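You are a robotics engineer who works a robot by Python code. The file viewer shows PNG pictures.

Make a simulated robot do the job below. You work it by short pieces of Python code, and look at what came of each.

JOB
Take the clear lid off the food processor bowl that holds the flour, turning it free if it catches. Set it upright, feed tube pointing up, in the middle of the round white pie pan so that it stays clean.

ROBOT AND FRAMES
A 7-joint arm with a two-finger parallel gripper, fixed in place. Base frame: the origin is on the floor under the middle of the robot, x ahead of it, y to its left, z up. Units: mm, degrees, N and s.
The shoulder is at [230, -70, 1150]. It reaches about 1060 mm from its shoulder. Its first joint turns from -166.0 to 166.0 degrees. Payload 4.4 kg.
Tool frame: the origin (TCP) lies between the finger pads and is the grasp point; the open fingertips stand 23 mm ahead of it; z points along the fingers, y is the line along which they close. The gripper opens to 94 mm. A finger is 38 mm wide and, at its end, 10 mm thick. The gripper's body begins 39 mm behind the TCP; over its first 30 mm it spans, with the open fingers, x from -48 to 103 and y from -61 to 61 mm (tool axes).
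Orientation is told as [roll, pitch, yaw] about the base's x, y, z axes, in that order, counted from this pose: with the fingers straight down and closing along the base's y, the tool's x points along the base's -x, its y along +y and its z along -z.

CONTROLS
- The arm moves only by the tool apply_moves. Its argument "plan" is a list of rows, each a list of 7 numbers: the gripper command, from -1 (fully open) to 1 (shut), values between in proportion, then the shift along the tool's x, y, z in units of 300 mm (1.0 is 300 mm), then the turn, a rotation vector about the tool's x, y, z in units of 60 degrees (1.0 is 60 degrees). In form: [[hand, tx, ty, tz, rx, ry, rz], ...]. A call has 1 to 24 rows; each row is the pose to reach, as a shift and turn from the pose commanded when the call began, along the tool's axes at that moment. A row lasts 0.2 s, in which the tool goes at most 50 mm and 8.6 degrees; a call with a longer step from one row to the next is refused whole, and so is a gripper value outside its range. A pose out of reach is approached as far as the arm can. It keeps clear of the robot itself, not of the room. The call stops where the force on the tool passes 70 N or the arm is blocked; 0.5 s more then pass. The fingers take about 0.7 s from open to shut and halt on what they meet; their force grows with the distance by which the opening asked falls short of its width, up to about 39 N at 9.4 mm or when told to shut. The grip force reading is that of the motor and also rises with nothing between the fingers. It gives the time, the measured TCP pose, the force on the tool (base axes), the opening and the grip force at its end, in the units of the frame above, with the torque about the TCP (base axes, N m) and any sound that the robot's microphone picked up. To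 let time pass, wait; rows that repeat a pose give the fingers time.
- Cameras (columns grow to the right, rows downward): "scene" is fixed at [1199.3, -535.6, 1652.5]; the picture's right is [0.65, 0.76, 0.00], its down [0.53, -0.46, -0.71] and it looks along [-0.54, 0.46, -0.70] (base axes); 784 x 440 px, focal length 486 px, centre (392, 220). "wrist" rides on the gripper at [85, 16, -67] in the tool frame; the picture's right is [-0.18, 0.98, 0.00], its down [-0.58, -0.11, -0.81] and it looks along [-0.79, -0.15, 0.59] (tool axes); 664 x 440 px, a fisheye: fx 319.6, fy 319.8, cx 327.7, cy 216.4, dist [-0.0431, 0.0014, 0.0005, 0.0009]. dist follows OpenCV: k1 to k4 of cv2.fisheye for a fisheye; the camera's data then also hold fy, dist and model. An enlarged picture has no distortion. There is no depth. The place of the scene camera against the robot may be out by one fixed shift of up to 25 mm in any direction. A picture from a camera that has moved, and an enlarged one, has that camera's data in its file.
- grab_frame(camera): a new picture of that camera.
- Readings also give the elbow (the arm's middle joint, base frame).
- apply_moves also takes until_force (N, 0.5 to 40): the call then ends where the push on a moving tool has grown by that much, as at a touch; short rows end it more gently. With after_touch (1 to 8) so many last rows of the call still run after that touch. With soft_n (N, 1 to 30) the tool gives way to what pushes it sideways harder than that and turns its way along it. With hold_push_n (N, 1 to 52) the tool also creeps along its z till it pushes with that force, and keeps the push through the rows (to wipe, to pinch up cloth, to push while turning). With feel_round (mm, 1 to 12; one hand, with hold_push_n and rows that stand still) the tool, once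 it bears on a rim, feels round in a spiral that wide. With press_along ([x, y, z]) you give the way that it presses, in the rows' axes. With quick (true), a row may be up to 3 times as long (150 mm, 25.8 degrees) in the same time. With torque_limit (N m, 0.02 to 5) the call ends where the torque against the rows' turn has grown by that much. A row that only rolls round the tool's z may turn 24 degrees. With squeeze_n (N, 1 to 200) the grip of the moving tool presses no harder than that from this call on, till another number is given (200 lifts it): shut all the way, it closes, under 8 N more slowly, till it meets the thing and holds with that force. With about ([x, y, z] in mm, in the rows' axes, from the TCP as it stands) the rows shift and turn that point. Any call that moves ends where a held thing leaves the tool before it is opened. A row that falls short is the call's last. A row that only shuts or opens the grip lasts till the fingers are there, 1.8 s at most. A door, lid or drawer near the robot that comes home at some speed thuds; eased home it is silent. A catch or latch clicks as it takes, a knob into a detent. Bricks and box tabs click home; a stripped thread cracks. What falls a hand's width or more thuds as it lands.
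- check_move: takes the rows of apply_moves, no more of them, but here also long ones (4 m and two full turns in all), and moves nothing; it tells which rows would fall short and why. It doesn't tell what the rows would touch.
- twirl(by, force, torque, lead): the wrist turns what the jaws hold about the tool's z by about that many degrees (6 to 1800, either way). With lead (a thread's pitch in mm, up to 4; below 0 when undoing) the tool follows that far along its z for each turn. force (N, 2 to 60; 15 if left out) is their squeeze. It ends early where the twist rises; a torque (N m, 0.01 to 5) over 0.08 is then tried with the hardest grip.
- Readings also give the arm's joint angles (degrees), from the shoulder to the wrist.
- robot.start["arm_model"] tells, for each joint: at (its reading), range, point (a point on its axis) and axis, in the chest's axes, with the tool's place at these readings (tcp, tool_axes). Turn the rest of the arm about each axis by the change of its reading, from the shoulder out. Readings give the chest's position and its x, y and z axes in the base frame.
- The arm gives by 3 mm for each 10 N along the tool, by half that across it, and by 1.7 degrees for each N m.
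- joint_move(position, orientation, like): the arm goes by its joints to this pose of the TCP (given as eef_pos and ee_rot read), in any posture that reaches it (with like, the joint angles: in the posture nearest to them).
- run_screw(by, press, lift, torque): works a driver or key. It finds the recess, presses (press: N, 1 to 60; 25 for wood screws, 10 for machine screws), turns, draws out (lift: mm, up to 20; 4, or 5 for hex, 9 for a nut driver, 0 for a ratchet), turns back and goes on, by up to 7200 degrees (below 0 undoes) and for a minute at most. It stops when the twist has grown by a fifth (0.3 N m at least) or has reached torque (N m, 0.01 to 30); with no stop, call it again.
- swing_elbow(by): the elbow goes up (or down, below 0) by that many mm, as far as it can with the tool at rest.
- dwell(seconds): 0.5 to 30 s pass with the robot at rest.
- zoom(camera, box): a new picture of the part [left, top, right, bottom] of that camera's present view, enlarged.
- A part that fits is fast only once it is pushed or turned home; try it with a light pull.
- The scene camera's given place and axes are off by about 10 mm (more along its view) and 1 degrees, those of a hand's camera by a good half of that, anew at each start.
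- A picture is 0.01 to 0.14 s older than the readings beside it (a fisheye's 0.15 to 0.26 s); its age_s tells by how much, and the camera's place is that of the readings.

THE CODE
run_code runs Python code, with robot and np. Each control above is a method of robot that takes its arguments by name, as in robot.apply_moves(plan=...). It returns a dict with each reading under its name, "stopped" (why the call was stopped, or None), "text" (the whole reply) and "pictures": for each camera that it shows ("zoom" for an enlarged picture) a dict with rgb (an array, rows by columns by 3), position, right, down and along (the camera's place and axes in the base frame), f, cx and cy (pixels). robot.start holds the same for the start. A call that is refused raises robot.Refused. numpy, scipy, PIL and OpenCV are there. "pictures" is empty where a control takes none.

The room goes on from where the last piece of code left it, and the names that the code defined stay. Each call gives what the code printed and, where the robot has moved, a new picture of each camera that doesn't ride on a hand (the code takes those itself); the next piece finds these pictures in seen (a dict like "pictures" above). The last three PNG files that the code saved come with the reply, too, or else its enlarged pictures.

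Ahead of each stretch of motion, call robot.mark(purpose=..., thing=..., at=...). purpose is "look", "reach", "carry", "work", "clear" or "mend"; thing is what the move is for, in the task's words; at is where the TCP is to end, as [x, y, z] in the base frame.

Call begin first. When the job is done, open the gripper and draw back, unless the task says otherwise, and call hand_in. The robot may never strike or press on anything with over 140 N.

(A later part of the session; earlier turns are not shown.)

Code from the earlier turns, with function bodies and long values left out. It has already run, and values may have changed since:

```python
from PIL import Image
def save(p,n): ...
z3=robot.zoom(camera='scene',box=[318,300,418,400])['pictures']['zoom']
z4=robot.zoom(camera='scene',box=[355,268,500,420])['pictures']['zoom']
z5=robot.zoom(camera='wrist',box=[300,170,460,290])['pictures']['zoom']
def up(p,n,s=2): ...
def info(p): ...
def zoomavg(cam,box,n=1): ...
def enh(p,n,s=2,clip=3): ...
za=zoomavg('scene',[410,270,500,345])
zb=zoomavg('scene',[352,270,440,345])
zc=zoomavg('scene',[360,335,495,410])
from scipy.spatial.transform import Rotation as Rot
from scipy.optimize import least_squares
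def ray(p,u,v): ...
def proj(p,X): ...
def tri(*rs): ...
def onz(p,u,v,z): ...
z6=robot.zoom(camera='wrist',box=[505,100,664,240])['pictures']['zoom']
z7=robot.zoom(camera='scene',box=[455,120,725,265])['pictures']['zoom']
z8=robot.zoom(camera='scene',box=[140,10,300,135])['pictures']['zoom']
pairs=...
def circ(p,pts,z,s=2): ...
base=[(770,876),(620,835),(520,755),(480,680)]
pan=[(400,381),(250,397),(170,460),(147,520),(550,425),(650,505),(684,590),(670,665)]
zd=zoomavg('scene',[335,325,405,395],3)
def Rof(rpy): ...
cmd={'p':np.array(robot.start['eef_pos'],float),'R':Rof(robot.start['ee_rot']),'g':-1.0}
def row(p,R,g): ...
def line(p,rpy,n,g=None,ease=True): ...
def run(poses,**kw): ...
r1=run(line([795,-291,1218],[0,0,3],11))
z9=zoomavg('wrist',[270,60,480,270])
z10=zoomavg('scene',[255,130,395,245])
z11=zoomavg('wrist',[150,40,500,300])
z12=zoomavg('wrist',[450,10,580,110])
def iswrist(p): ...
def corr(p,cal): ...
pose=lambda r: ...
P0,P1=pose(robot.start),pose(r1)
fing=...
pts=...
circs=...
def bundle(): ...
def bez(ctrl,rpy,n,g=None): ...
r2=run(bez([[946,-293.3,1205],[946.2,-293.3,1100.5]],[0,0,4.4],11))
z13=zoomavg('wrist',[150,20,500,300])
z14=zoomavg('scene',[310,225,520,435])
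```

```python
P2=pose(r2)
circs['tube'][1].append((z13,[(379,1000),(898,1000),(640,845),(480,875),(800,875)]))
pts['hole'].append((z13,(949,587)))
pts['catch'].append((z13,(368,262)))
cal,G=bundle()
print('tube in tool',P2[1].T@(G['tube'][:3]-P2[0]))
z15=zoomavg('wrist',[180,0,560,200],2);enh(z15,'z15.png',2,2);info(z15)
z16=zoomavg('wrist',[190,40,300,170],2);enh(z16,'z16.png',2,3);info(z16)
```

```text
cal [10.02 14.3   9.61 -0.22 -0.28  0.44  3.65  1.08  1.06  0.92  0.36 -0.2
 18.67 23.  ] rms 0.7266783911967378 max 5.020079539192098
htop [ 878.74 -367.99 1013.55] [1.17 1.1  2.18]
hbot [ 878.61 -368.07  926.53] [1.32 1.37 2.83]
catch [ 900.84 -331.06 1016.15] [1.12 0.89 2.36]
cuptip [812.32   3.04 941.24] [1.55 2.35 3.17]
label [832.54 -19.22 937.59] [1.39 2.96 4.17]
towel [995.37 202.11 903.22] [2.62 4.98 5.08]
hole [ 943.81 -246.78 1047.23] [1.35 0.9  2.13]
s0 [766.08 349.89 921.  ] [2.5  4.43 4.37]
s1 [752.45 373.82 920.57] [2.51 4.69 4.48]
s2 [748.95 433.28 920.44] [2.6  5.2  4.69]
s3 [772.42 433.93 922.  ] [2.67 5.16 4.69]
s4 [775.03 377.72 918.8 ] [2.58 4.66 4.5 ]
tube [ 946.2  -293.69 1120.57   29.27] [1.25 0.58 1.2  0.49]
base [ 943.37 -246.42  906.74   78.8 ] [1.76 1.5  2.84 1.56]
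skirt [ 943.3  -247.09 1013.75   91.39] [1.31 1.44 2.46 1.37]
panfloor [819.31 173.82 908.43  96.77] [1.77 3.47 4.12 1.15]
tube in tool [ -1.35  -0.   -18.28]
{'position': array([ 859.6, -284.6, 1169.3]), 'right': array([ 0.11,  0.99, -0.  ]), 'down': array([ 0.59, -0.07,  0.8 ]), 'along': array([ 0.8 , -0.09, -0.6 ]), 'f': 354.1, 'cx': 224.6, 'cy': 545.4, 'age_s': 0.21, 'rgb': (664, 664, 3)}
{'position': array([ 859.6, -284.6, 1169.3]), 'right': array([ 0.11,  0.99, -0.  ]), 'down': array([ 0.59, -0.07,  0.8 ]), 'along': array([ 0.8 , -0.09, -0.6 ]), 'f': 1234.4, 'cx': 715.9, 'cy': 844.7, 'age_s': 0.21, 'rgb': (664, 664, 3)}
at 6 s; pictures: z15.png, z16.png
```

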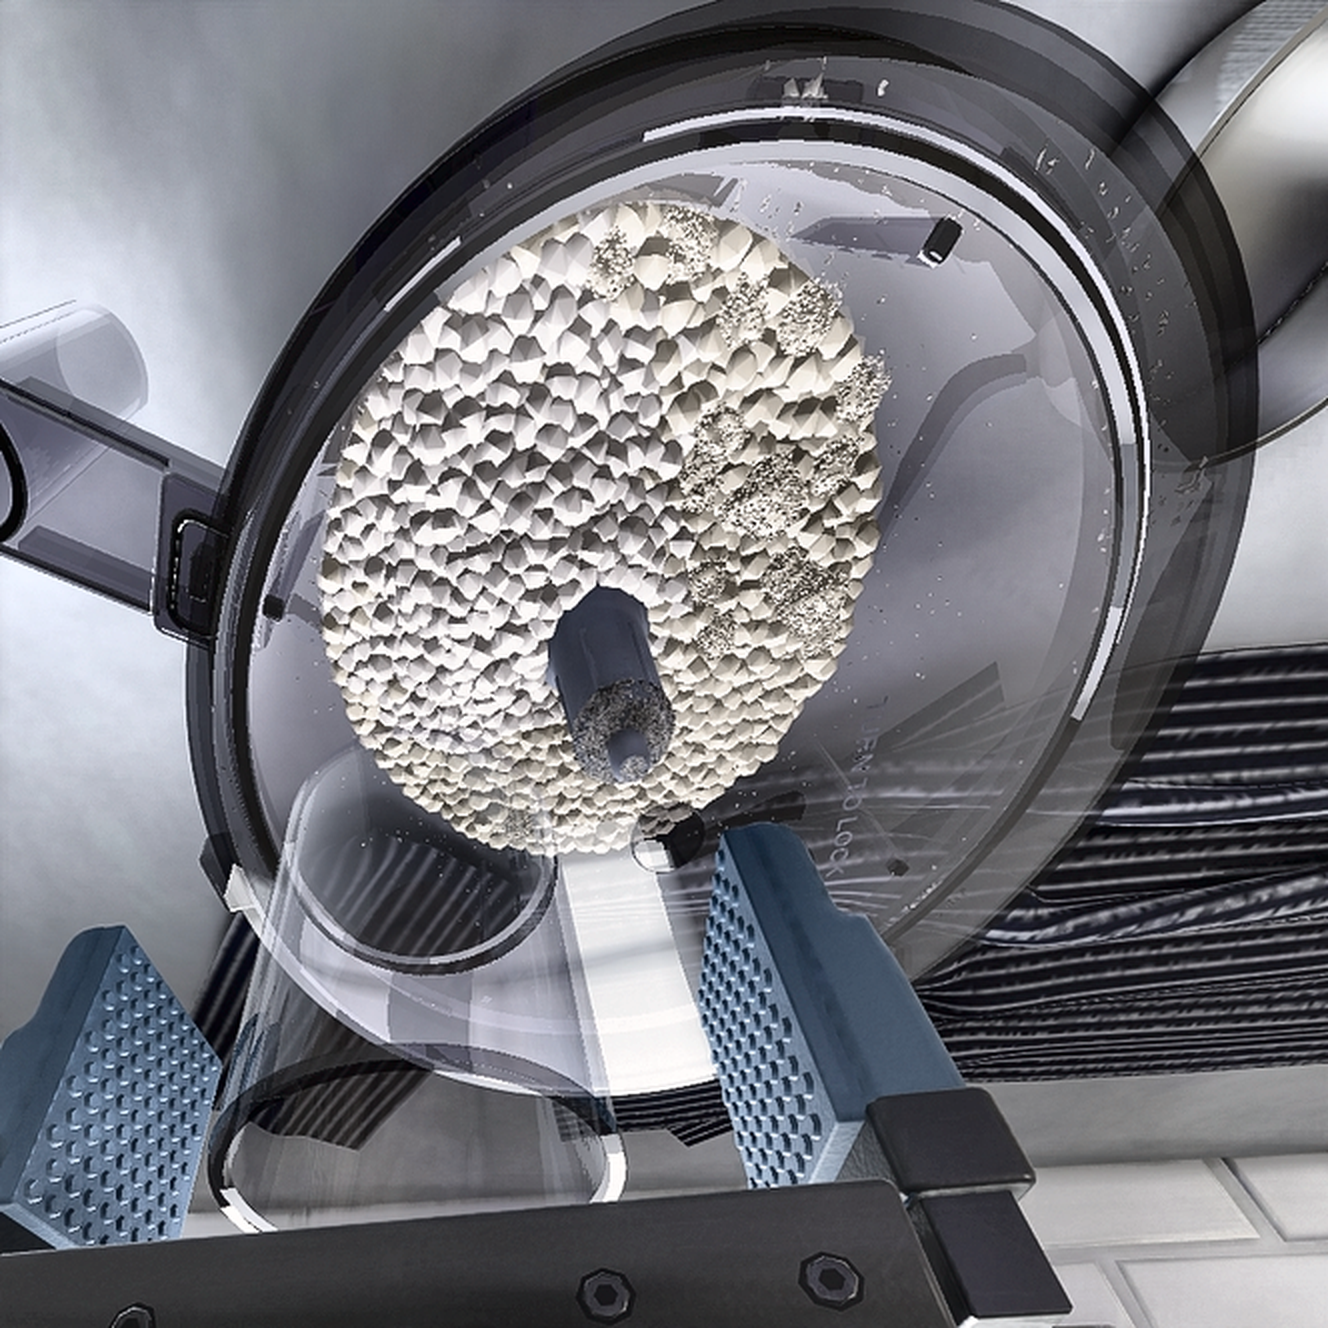

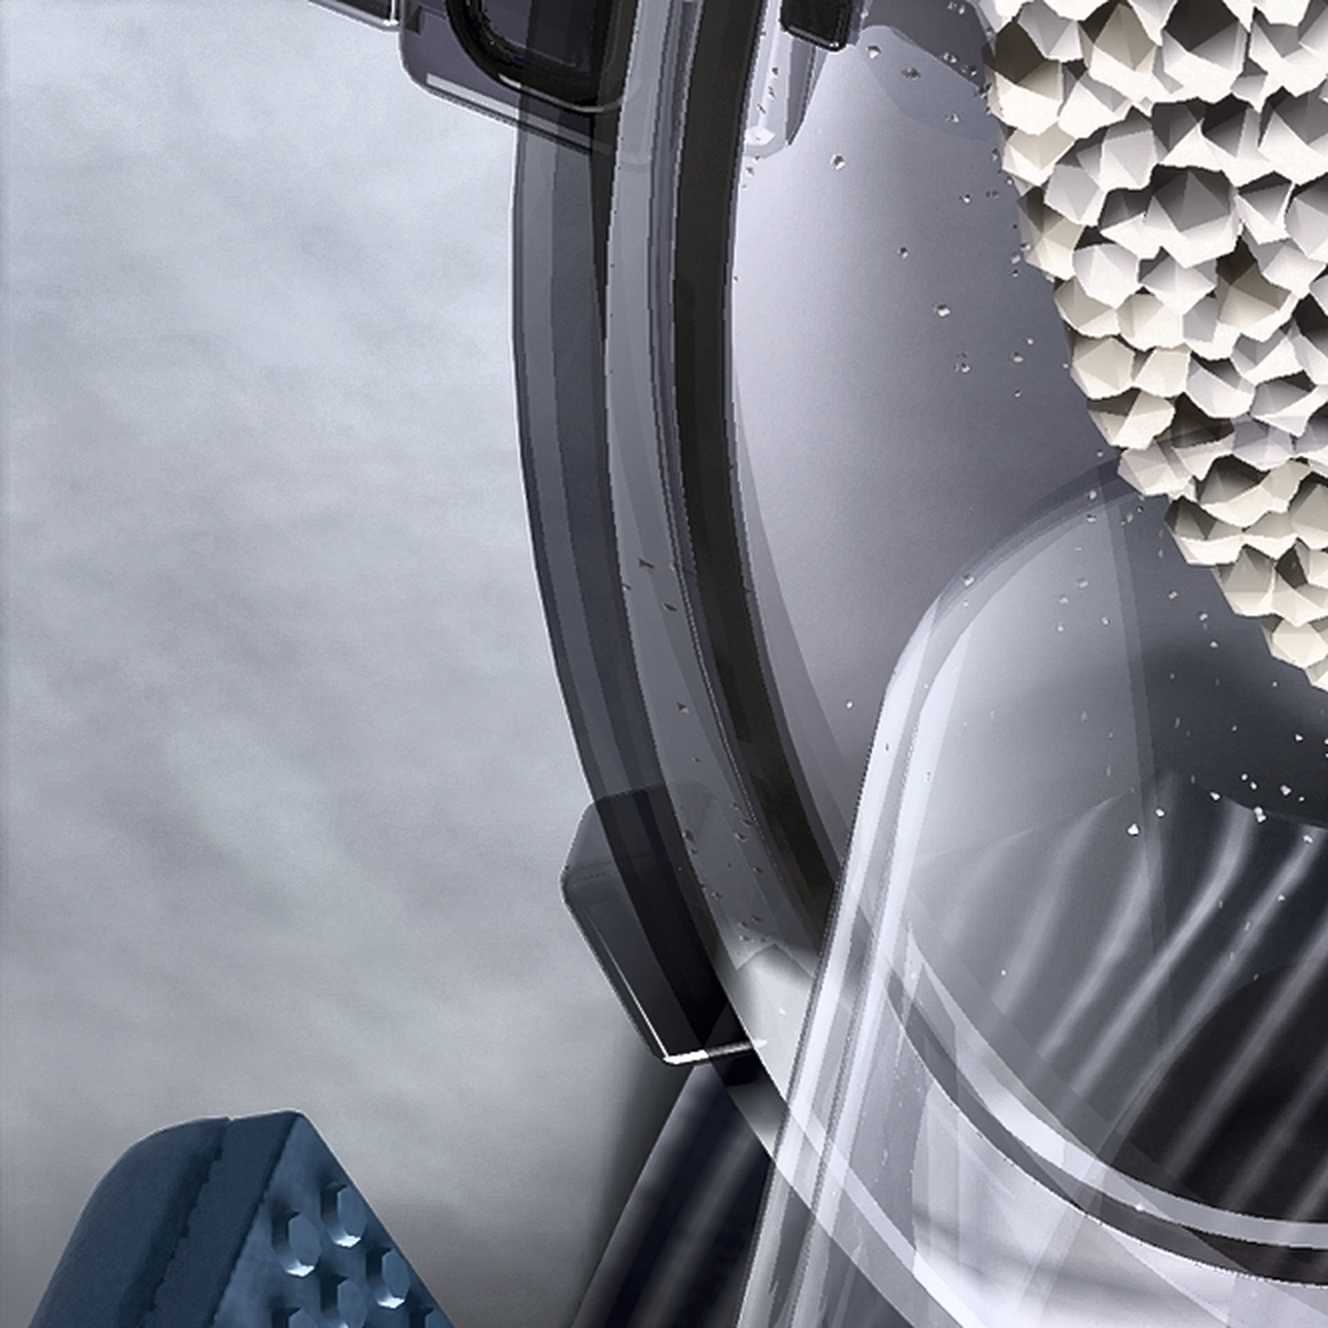

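```python
robot.mark(purpose='reach',thing='feed tube of the clear lid',at=[946,-293,1101])
r3=run([(cmd['p'],cmd['R'],1.0)]*3,squeeze_n=32)
if 50<r3['opening']<64:
    robot.mark(purpose='work',thing='clear lid',at=[946,-293,1111])
    r4=run(line(cmd['p']+[0,0,10],[0,0,4.4],4,ease=False),until_force=5)
z17=zoomavg('scene',[310,225,520,435]);up(z17,'z17.png')
z18=zoomavg('wrist',[150,20,500,300]);up(z18,'z18.png')
```

```text
t: 7.4
eef_pos: [945.3, -294.3, 1101.9]
ee_rot: [-0.3, 0.3, 4.2]
contact_force: [1.0, 0.0, -0.4]
mean force: [-0.23, -0.02, -0.06]
wrist_torque: [-0.1, -0.07, -0.01]
opening: 59.3
finger_force: 31.4
joint angles: [21.1, 46.2, 6.7, 72.7, -5.9, 61.4, -17.8]
elbow: [573.1, -197.2, 1442.4]
joints allow a turn about the tool's z of: [220.0, -180.0]
chest position: [232.7, -0.5, 1149.1]
chest axes: [[1.0, 0.0, -0.0016], [0.0, 1.0, 0.0007], [0.0016, -0.0007, 1.0]]
t: 8.7
eef_pos: [945.8, -293.2, 1111.1]
ee_rot: [-0.3, 0.3, 4.3]
contact_force: [-0.3, -0.1, -1.4]
wrist_torque: [-0.09, 0.0, 0.01]
opening: 59.3
finger_force: 30.7
joint angles: [21.1, 45.7, 6.7, 72.4, -5.9, 62.3, -17.9]
elbow: [569.9, -196.8, 1445.6]
joints allow a turn about the tool's z of: [220.0, -180.0]
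chest position: [232.7, -0.5, 1149.1]
chest axes: [[1.0, 0.0, -0.0016], [0.0, 1.0, 0.0007], [0.0016, -0.0007, 1.0]]
at 9 s; pictures: scene, z17.png, z18.png
```

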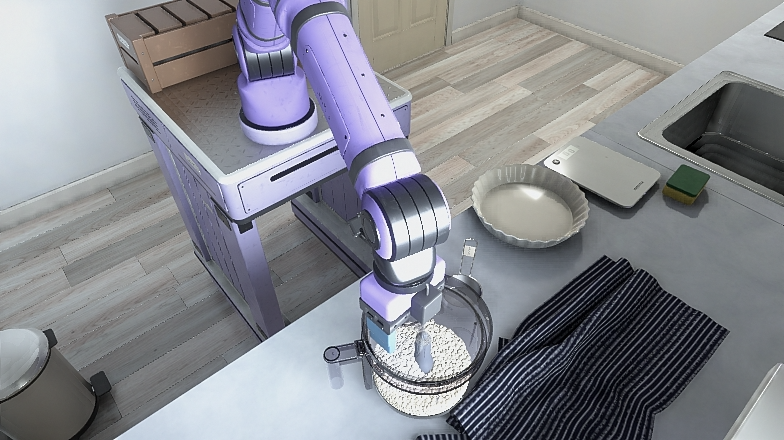

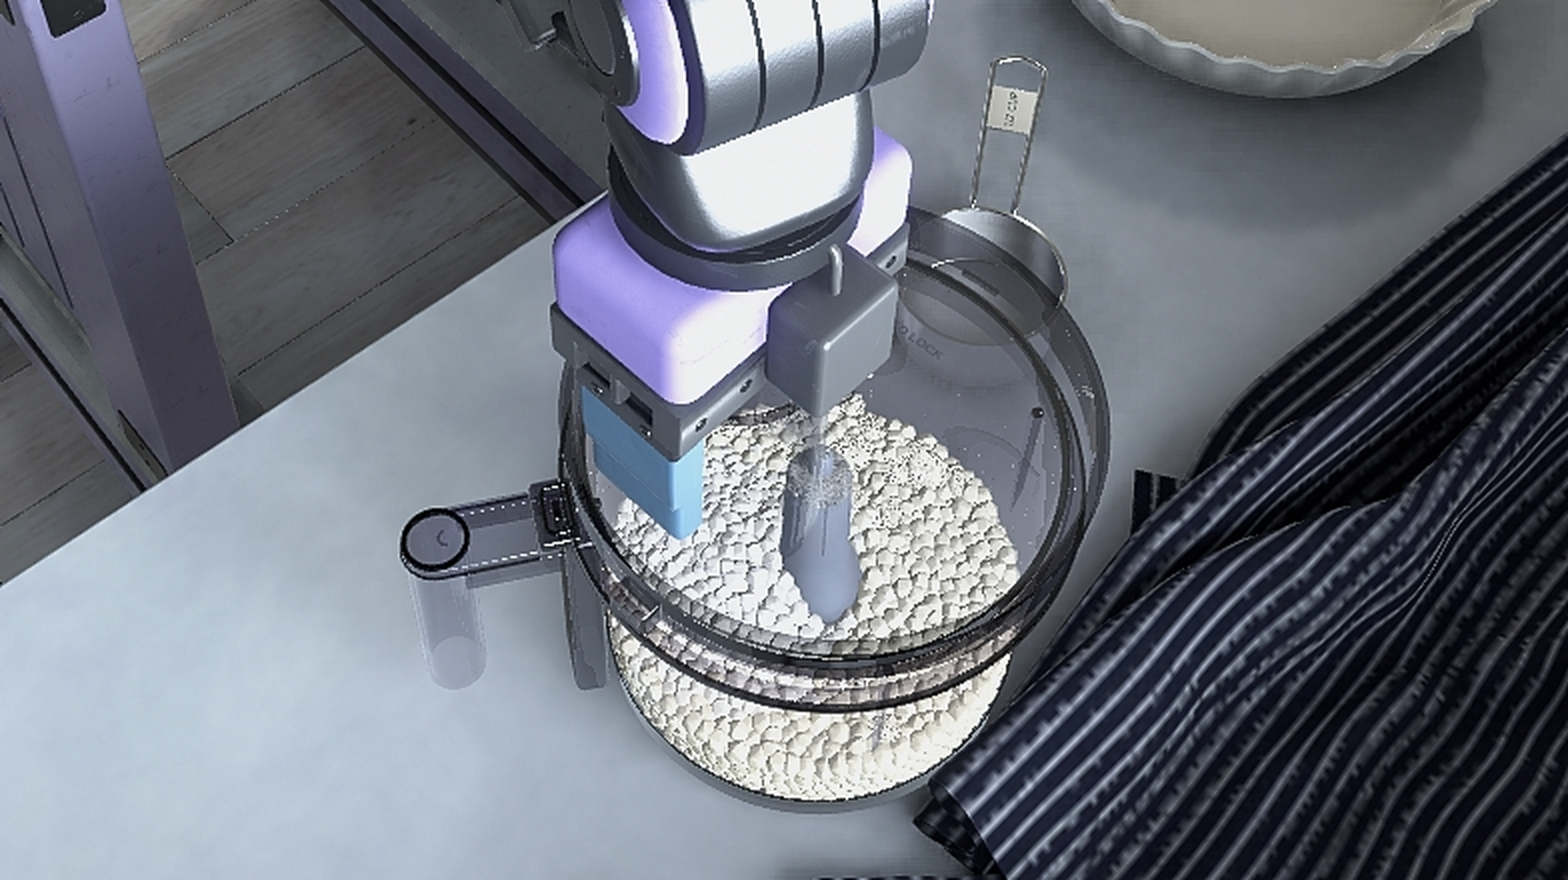

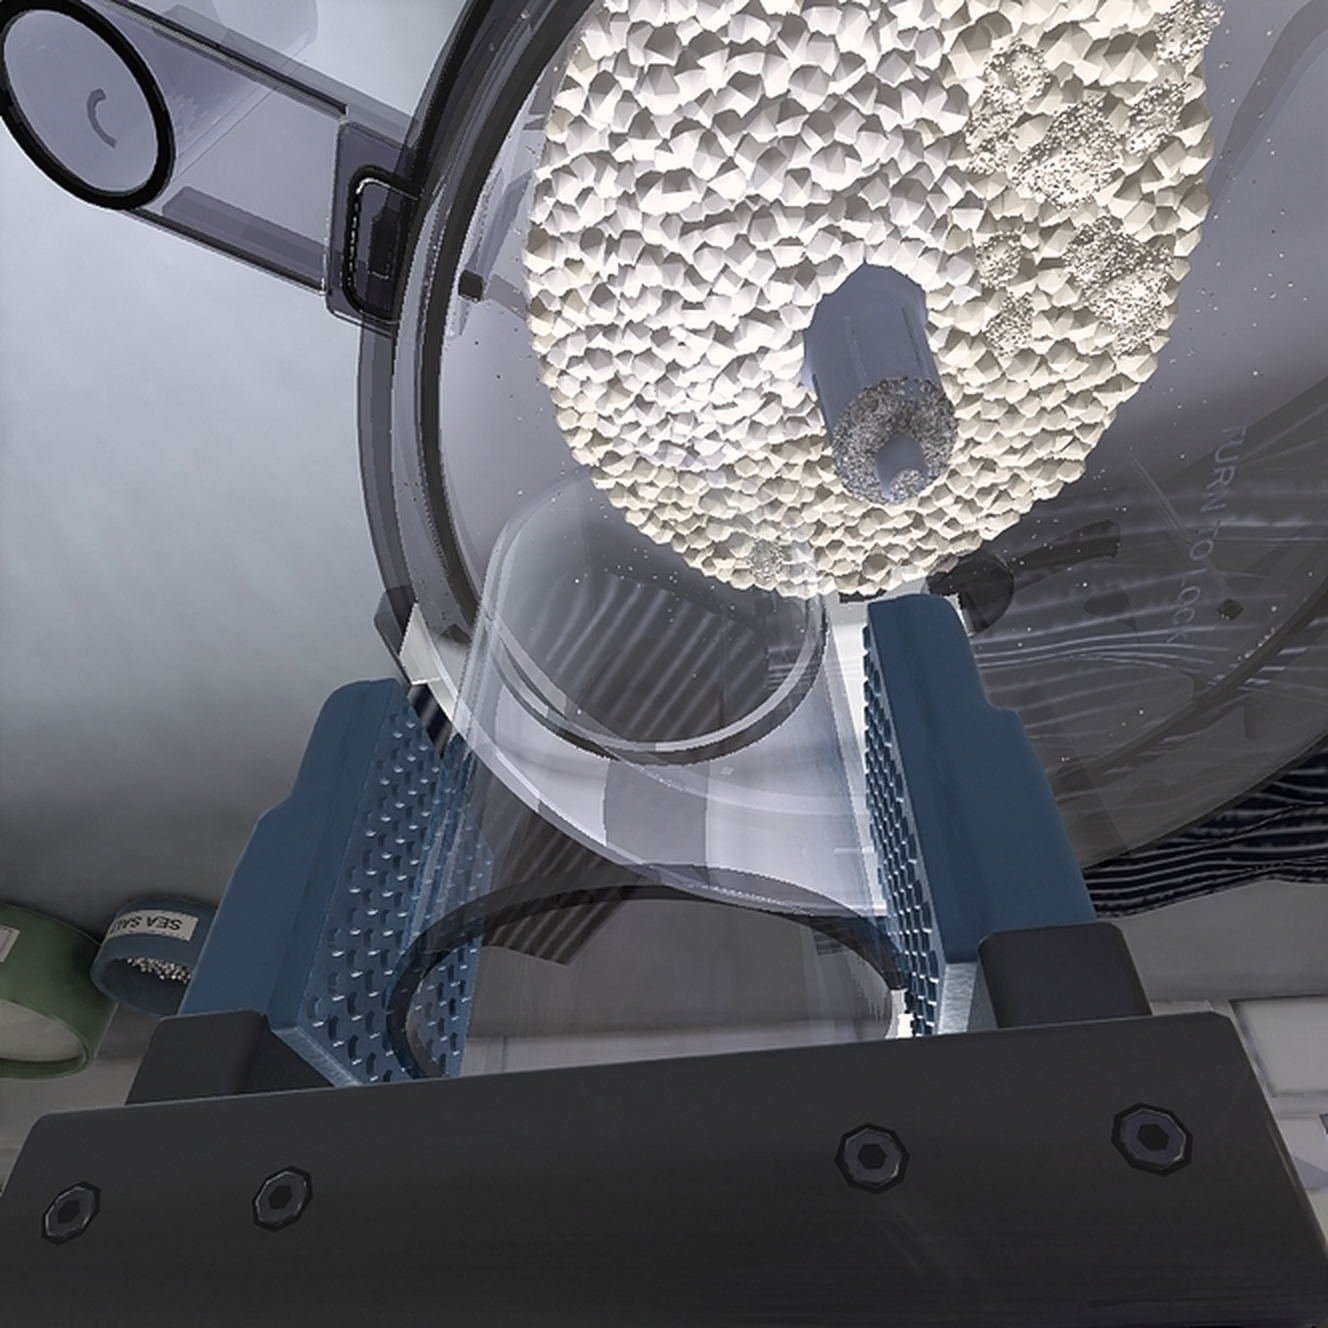

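```python
robot.mark(purpose='carry',thing='clear lid',at=[946,-293,1140])
r5=run(line(cmd['p']+[0,0,29],[0,0,4.4],6,ease=False),until_force=4)
z19=zoomavg('scene',[310,225,520,435]);up(z19,'z19.png')
z20=zoomavg('wrist',[170,0,580,220],2);enh(z20,'z20.png',2,2);info(z20)
```

```text
t: 10.3
eef_pos: [945.9, -294.2, 1141.8]
ee_rot: [-0.3, 0.3, 4.2]
contact_force: [-0.7, 0.0, -1.5]
wrist_torque: [-0.06, 0.02, -0.03]
opening: 59.3
finger_force: 30.7
joint angles: [21.1, 44.2, 6.8, 70.7, -5.6, 65.4, -18.1]
elbow: [559.5, -192.3, 1456.0]
joints allow a turn about the tool's z of: [220.0, -180.0]
chest position: [232.7, -0.4, 1149.1]
chest axes: [[1.0, 0.0, -0.0016], [0.0, 1.0, 0.0006], [0.0016, -0.0006, 1.0]]
{'position': array([ 859.9, -283.2, 1210.3]), 'right': array([ 0.11,  0.99, -0.01]), 'down': array([ 0.59, -0.06,  0.8 ]), 'along': array([ 0.8 , -0.09, -0.59]), 'f': 309.2, 'cx': 213.3, 'cy': 522.6, 'age_s': 0.213, 'rgb': (664, 664, 3)}
at 10 s; pictures: scene, z19.png, z20.png
```

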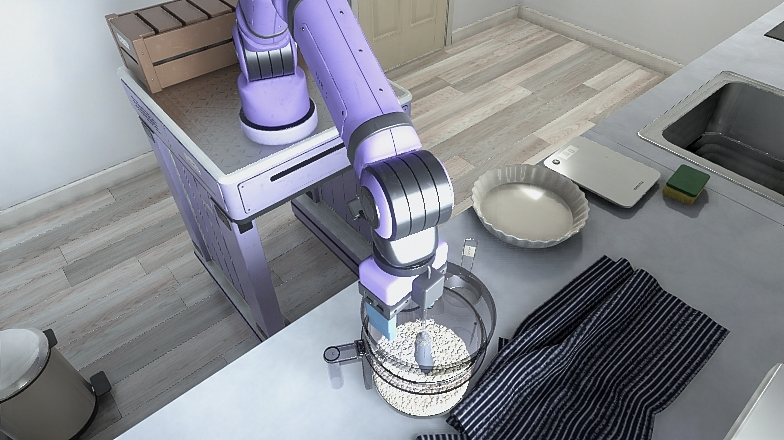

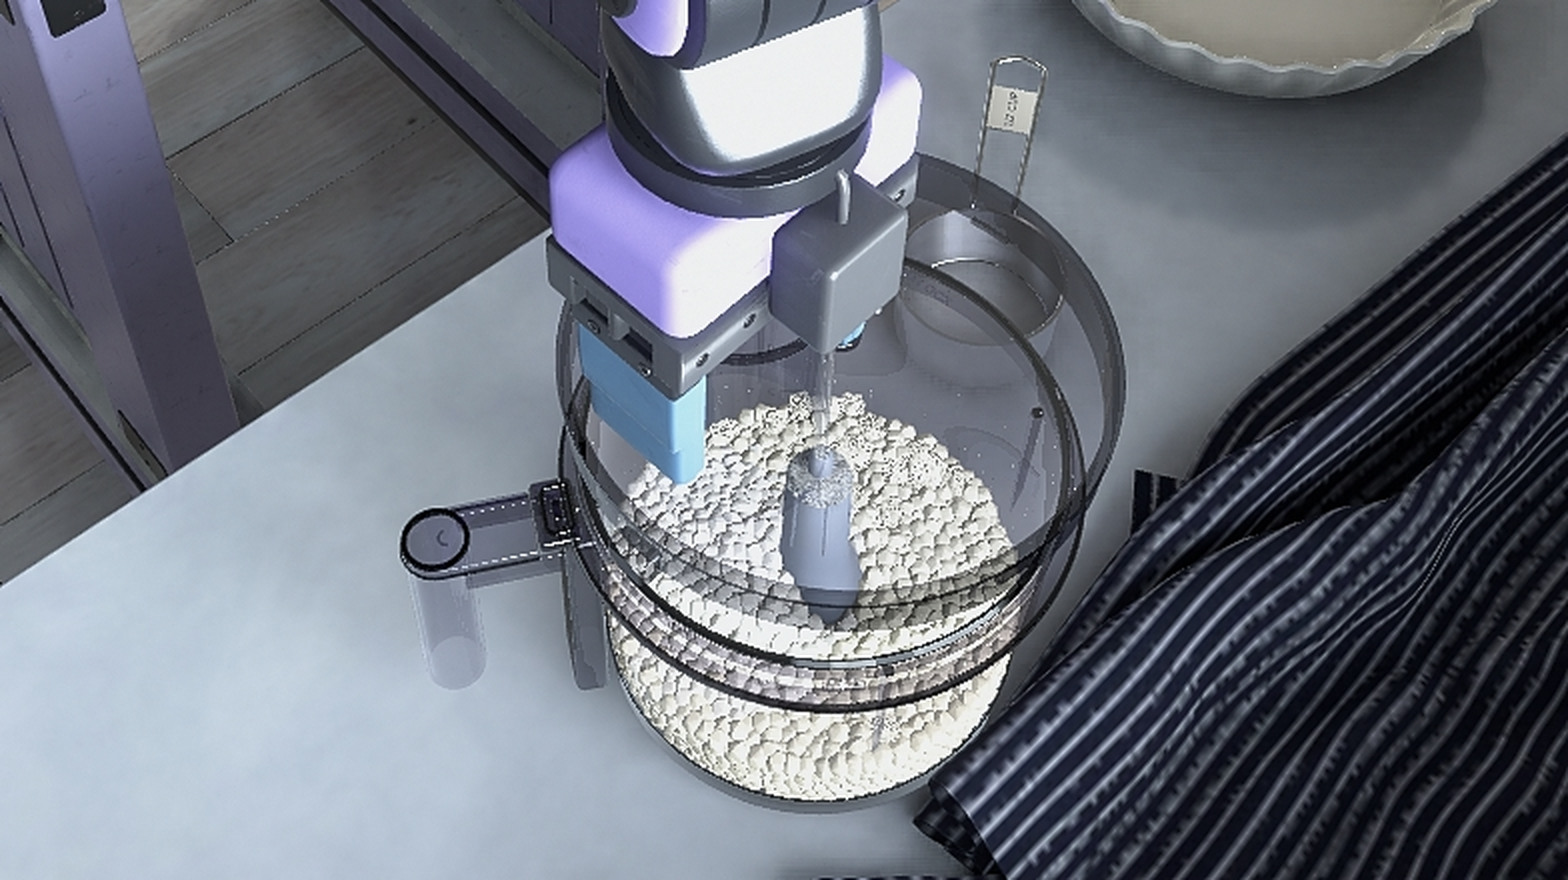

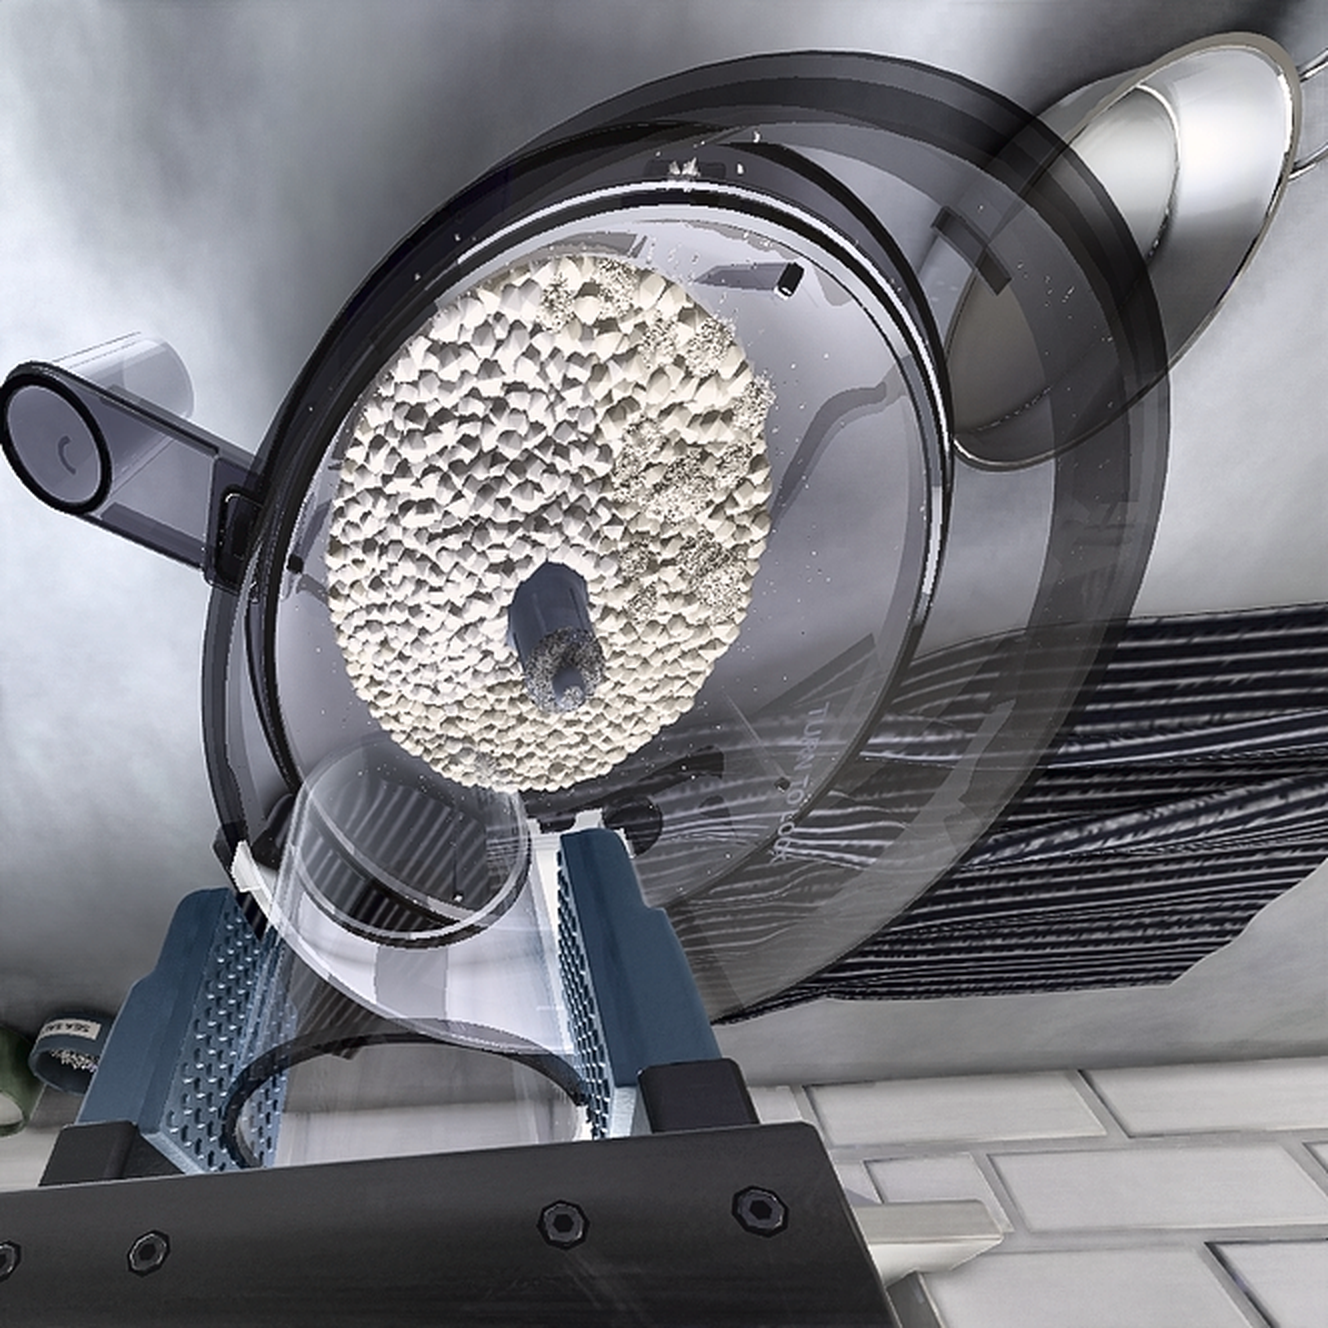

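```python
import time
from math import comb
def bez2(ctrl,rpy,n,g=None):
    P=[cmd['p']]+[np.array(c,float) for c in ctrl];m=len(P)-1
    T=np.linspace(0,1,400);B=sum(comb(m,k)*(T**k*(1-T)**(m-k))[:,None]*P[k] for k in range(m+1))
    L=np.r_[0,np.cumsum(np.linalg.norm(np.diff(B,axis=0),axis=1))]
    rv=Rot.from_matrix(cmd['R'].T@Rof(rpy)).as_rotvec();out=[]
    for i in range(1,n+1):
        t=i/n;s=10*t**3-15*t**4+6*t**5
        out.append((np.array([np.interp(s*L[-1],L,B[:,j]) for j in range(3)]),cmd['R']@Rot.from_rotvec(rv*s).as_matrix(),cmd['g'] if g is None else g))
    return out
path=bez2([[940,-265,1190],[826,108,1190],[822.3,122.7,1075]],[0,0,4.4],21)
print(np.array([q[0] for q in path]))
robot.mark(purpose='carry',thing='clear lid',at=[822,123,997])
r6=run(path)
time.sleep(0.5)
z21=zoomavg('scene',[440,95,640,260]);up(z21,'z21.png');info(z21)
z22=zoomavg('wrist',[170,0,580,220],2);up(z22,'z22.png');info(z22)
```

```text
[[ 946.15 -293.06 1139.91]
 [ 945.72 -291.28 1142.36]
 [ 944.28 -285.79 1147.24]
 [ 941.17 -274.63 1153.31]
 [ 936.12 -257.1  1159.33]
 [ 929.15 -233.33 1164.59]
 [ 920.44 -203.92 1168.62]
 [ 910.25 -169.8  1171.09]
 [ 898.95 -132.15 1171.69]
 [ 886.98  -92.38 1170.2 ]
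 [ 874.81  -52.03 1166.42]
 [ 862.93  -12.69 1160.21]
 [ 851.85   23.99 1151.5 ]
 [ 842.06   56.43 1140.3 ]
 [ 834.03   83.1  1126.88]
 [ 828.16  102.67 1112.  ]
 [ 824.61  114.62 1097.43]
 [ 822.99  120.2  1085.72]
 [ 822.45  122.14 1078.49]
 [ 822.32  122.64 1075.47]
 [ 822.3   122.7  1075.  ]]
t: 15.4
eef_pos: [820.5, 121.5, 1075.6]
ee_rot: [-0.1, 0.0, 4.3]
contact_force: [0.5, 0.5, -1.6]
wrist_torque: [-0.05, 0.01, 0.02]
opening: 59.3
finger_force: 30.3
joint angles: [-11.6, 34.2, 8.8, 100.5, -7.1, 45.8, 19.5]
elbow: [523.9, -3.1, 1513.4]
joints allow a turn about the tool's z of: [210.0, -230.0]
chest position: [232.3, -0.7, 1149.0]
chest axes: [[1.0, 0.0, -0.0015], [0.0, 1.0, 0.0], [0.0015, 0.0, 1.0]]
{'position': array([1199.3, -535.6, 1652.5]), 'right': array([0.65, 0.76, 0.  ]), 'down': array([ 0.53, -0.46, -0.71]), 'along': array([-0.54,  0.46, -0.7 ]), 'f': 1295.8, 'cx': -2.7, 'cy': 333.3, 'age_s': 0.046, 'rgb': (440, 784, 3)}
{'position': array([ 734.7,  130.8, 1144.8]), 'right': array([ 0.11,  0.99, -0.  ]), 'down': array([ 0.59, -0.06,  0.81]), 'along': array([ 0.8 , -0.09, -0.59]), 'f': 309.2, 'cx': 213.3, 'cy': 522.6, 'age_s': 0.198, 'rgb': (664, 664, 3)}
at 15 s; pictures: scene, z21.png, z22.png
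```

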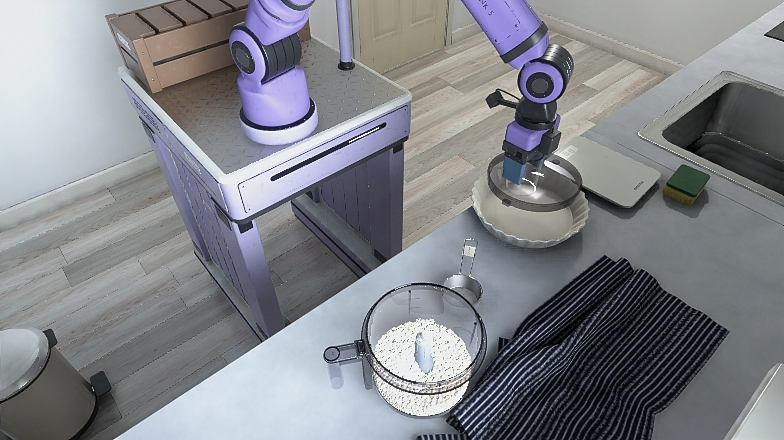

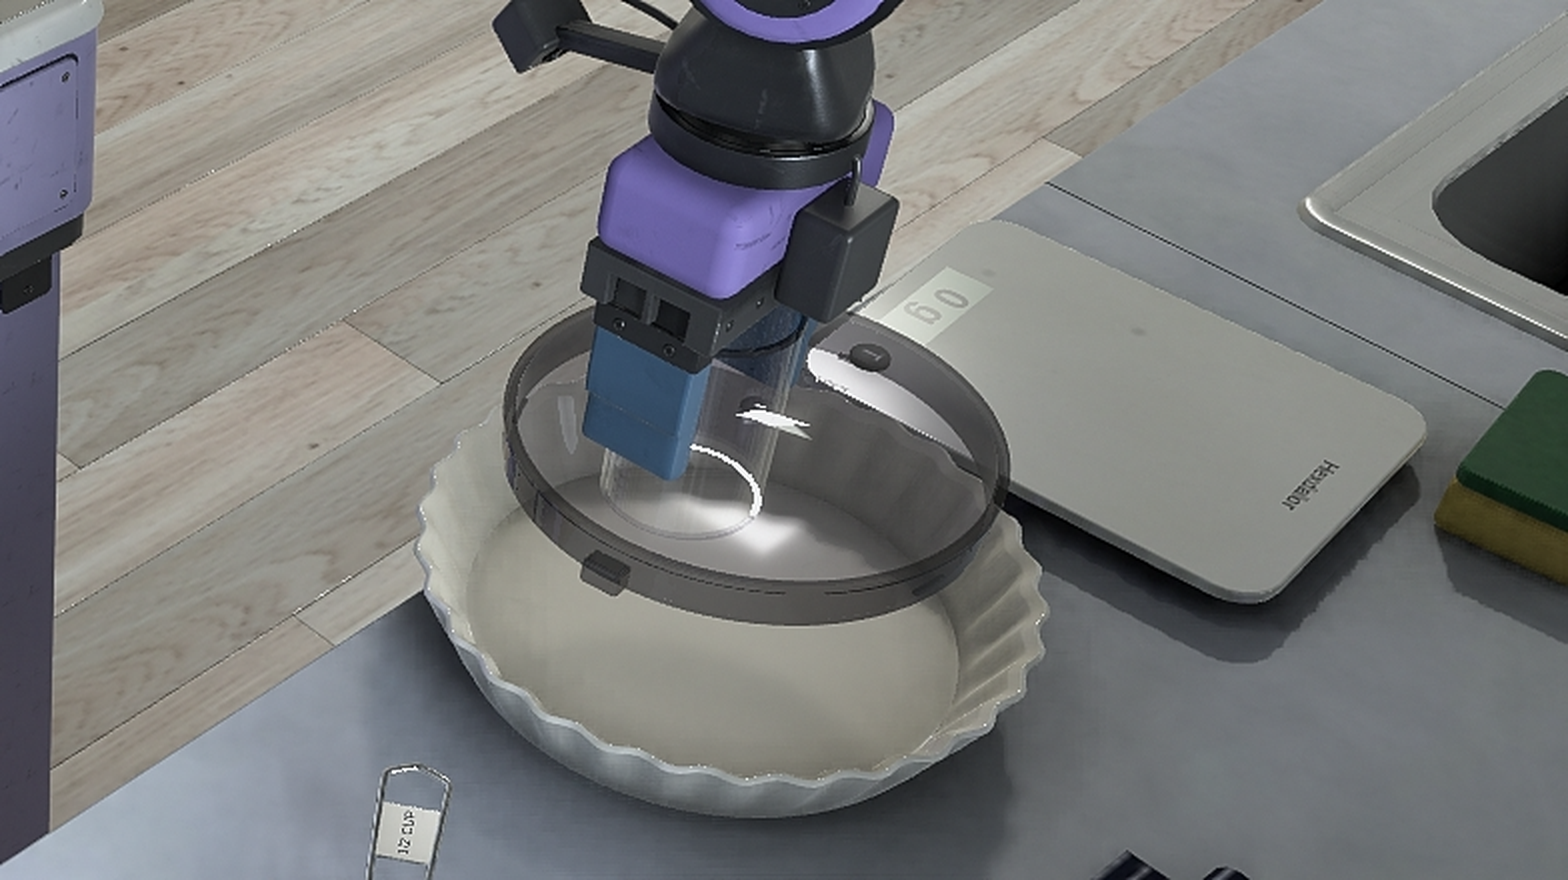

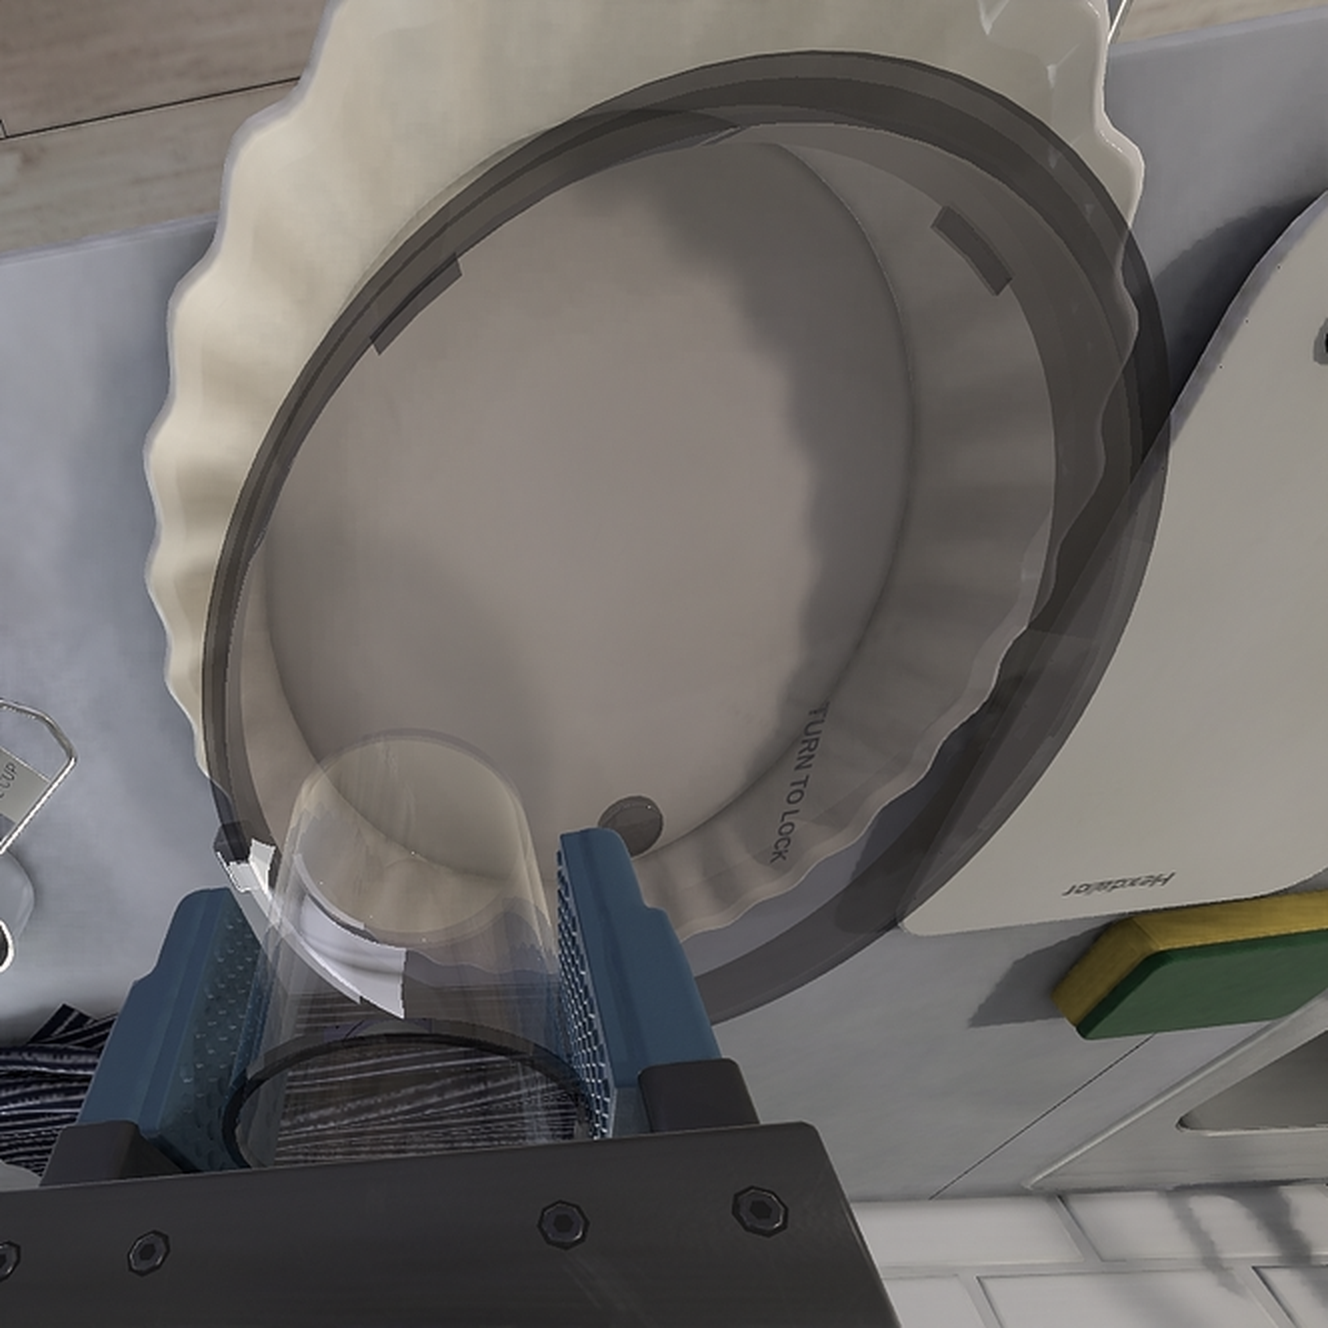

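```python
circs['tube'][1].pop();pts['hole'].pop();pts['catch'].pop()
pf=[(915,410),(900,320),(860,225),(800,160),(895,560),(830,700),(740,795),(680,838),(470,875),(370,826),(300,735),(270,640),(263,570),(650,110),(560,128)]
circs['panfloor'][1].append((z22,pf))
pts['cuptip'].append((z22,(75,757)))
pts['H']=[(z7,(1090,378)),(z22,(1170,880))];pts['r']=[(z7,(1041,427)),(z22,(1065,892))]
pts['hole2']=[(z22,(631,826)),(z21,(756,408))]
lt=[(820,50),(1000,100),(1170,410),(1100,690),(900,930),(760,1006),(203,680),(250,465),(400,235),(600,105)]
circs['lidtop']=([818,170,1015,92],[(z22,lt),(z21,[(560,320),(510,375),(900,335),(980,400)])])
cal,G=bundle()
P6=pose(r6)
for z in (994,998,1002): print('lid bottom',z,circ(corr(z21,cal),[(790,625),(660,605),(550,545),(900,606),(980,540)],z))
from PIL import ImageDraw
def overlay(p,cs,n):
    im=Image.fromarray(np.asarray(p['rgb']).astype(np.uint8));im=im.resize((im.width*2,im.height*2),Image.LANCZOS);d=ImageDraw.Draw(im)
    for c in cs:
        a=np.radians(np.arange(0,360,5));X=np.stack([c[0]+c[3]*np.cos(a),c[1]+c[3]*np.sin(a),0*a+c[2]],1)
        for u,v in proj(corr(p,cal),X)*2: d.ellipse([u-1.5,v-1.5,u+1.5,v+1.5],fill=(255,0,0))
    im.save(n)
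overlay(z22,[G['panfloor'],G['lidtop']],'o1.png');overlay(z21,[G['panfloor'],G['lidtop']],'o2.png')
z23=zoomavg('scene',[470,150,600,250],3);enh(z23,'z23.png',2,2)
```

```text
cal [ 4.17 16.48 11.25  0.11  0.23  0.09  2.58 -0.26  1.1   0.3   0.67  0.41
 18.72 22.97] rms 1.1030203484109982 max 10.237701652620927
htop [ 879.36 -365.96 1017.32] [1.22 0.93 1.91]
hbot [ 880.03 -365.21  931.37] [1.44 1.16 2.52]
catch [ 899.54 -329.13 1021.48] [1.23 0.86 1.86]
cuptip [821.96   8.05 944.12] [2.46 0.98 1.4 ]
label [834.93 -19.93 945.07] [1.29 2.22 2.94]
towel [997.16 199.44 914.59] [2.03 3.47 3.29]
hole [ 943.67 -244.79 1051.43] [1.37 0.86 1.78]
s0 [769.27 348.31 932.52] [2.06 3.19 2.77]
s1 [755.75 372.15 932.19] [2.08 3.39 2.86]
s2 [752.37 431.26 932.63] [2.14 3.72 2.97]
s3 [775.7  431.81 934.44] [2.19 3.71 2.97]
s4 [778.23 375.93 930.73] [2.11 3.34 2.83]
H [939.   434.49 932.41] [2.26 3.22 2.73]
r [941.51 394.66 931.78] [2.24 2.78 2.66]
hole2 [ 819.04  170.1  1026.94] [1.52 0.86 2.21]
tube [ 946.74 -293.64 1125.21   29.62] [1.29 0.78 1.36 0.54]
base [ 944.57 -244.83  913.92   78.46] [1.69 1.38 2.46 1.43]
skirt [ 943.48 -246.61 1020.49   91.85] [1.22 1.42 2.11 1.3 ]
panfloor [823.11 171.68 921.49  95.13] [0.99 0.59 1.93 0.68]
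lidtop [ 821.55  168.98 1019.     91.49] [2.34 1.19 3.46 2.45]
lid bottom 994 (array([811.01, 180.03,  94.11]), np.float64(0.3376132588294638))
lid bottom 998 (array([813.48, 175.55,  93.52]), np.float64(0.33549944041841684))
lid bottom 1002 (array([815.94, 171.08,  92.93]), np.float64(0.3333856234744559))
at 15 s; pictures: o1.png, o2.png, z23.png
```

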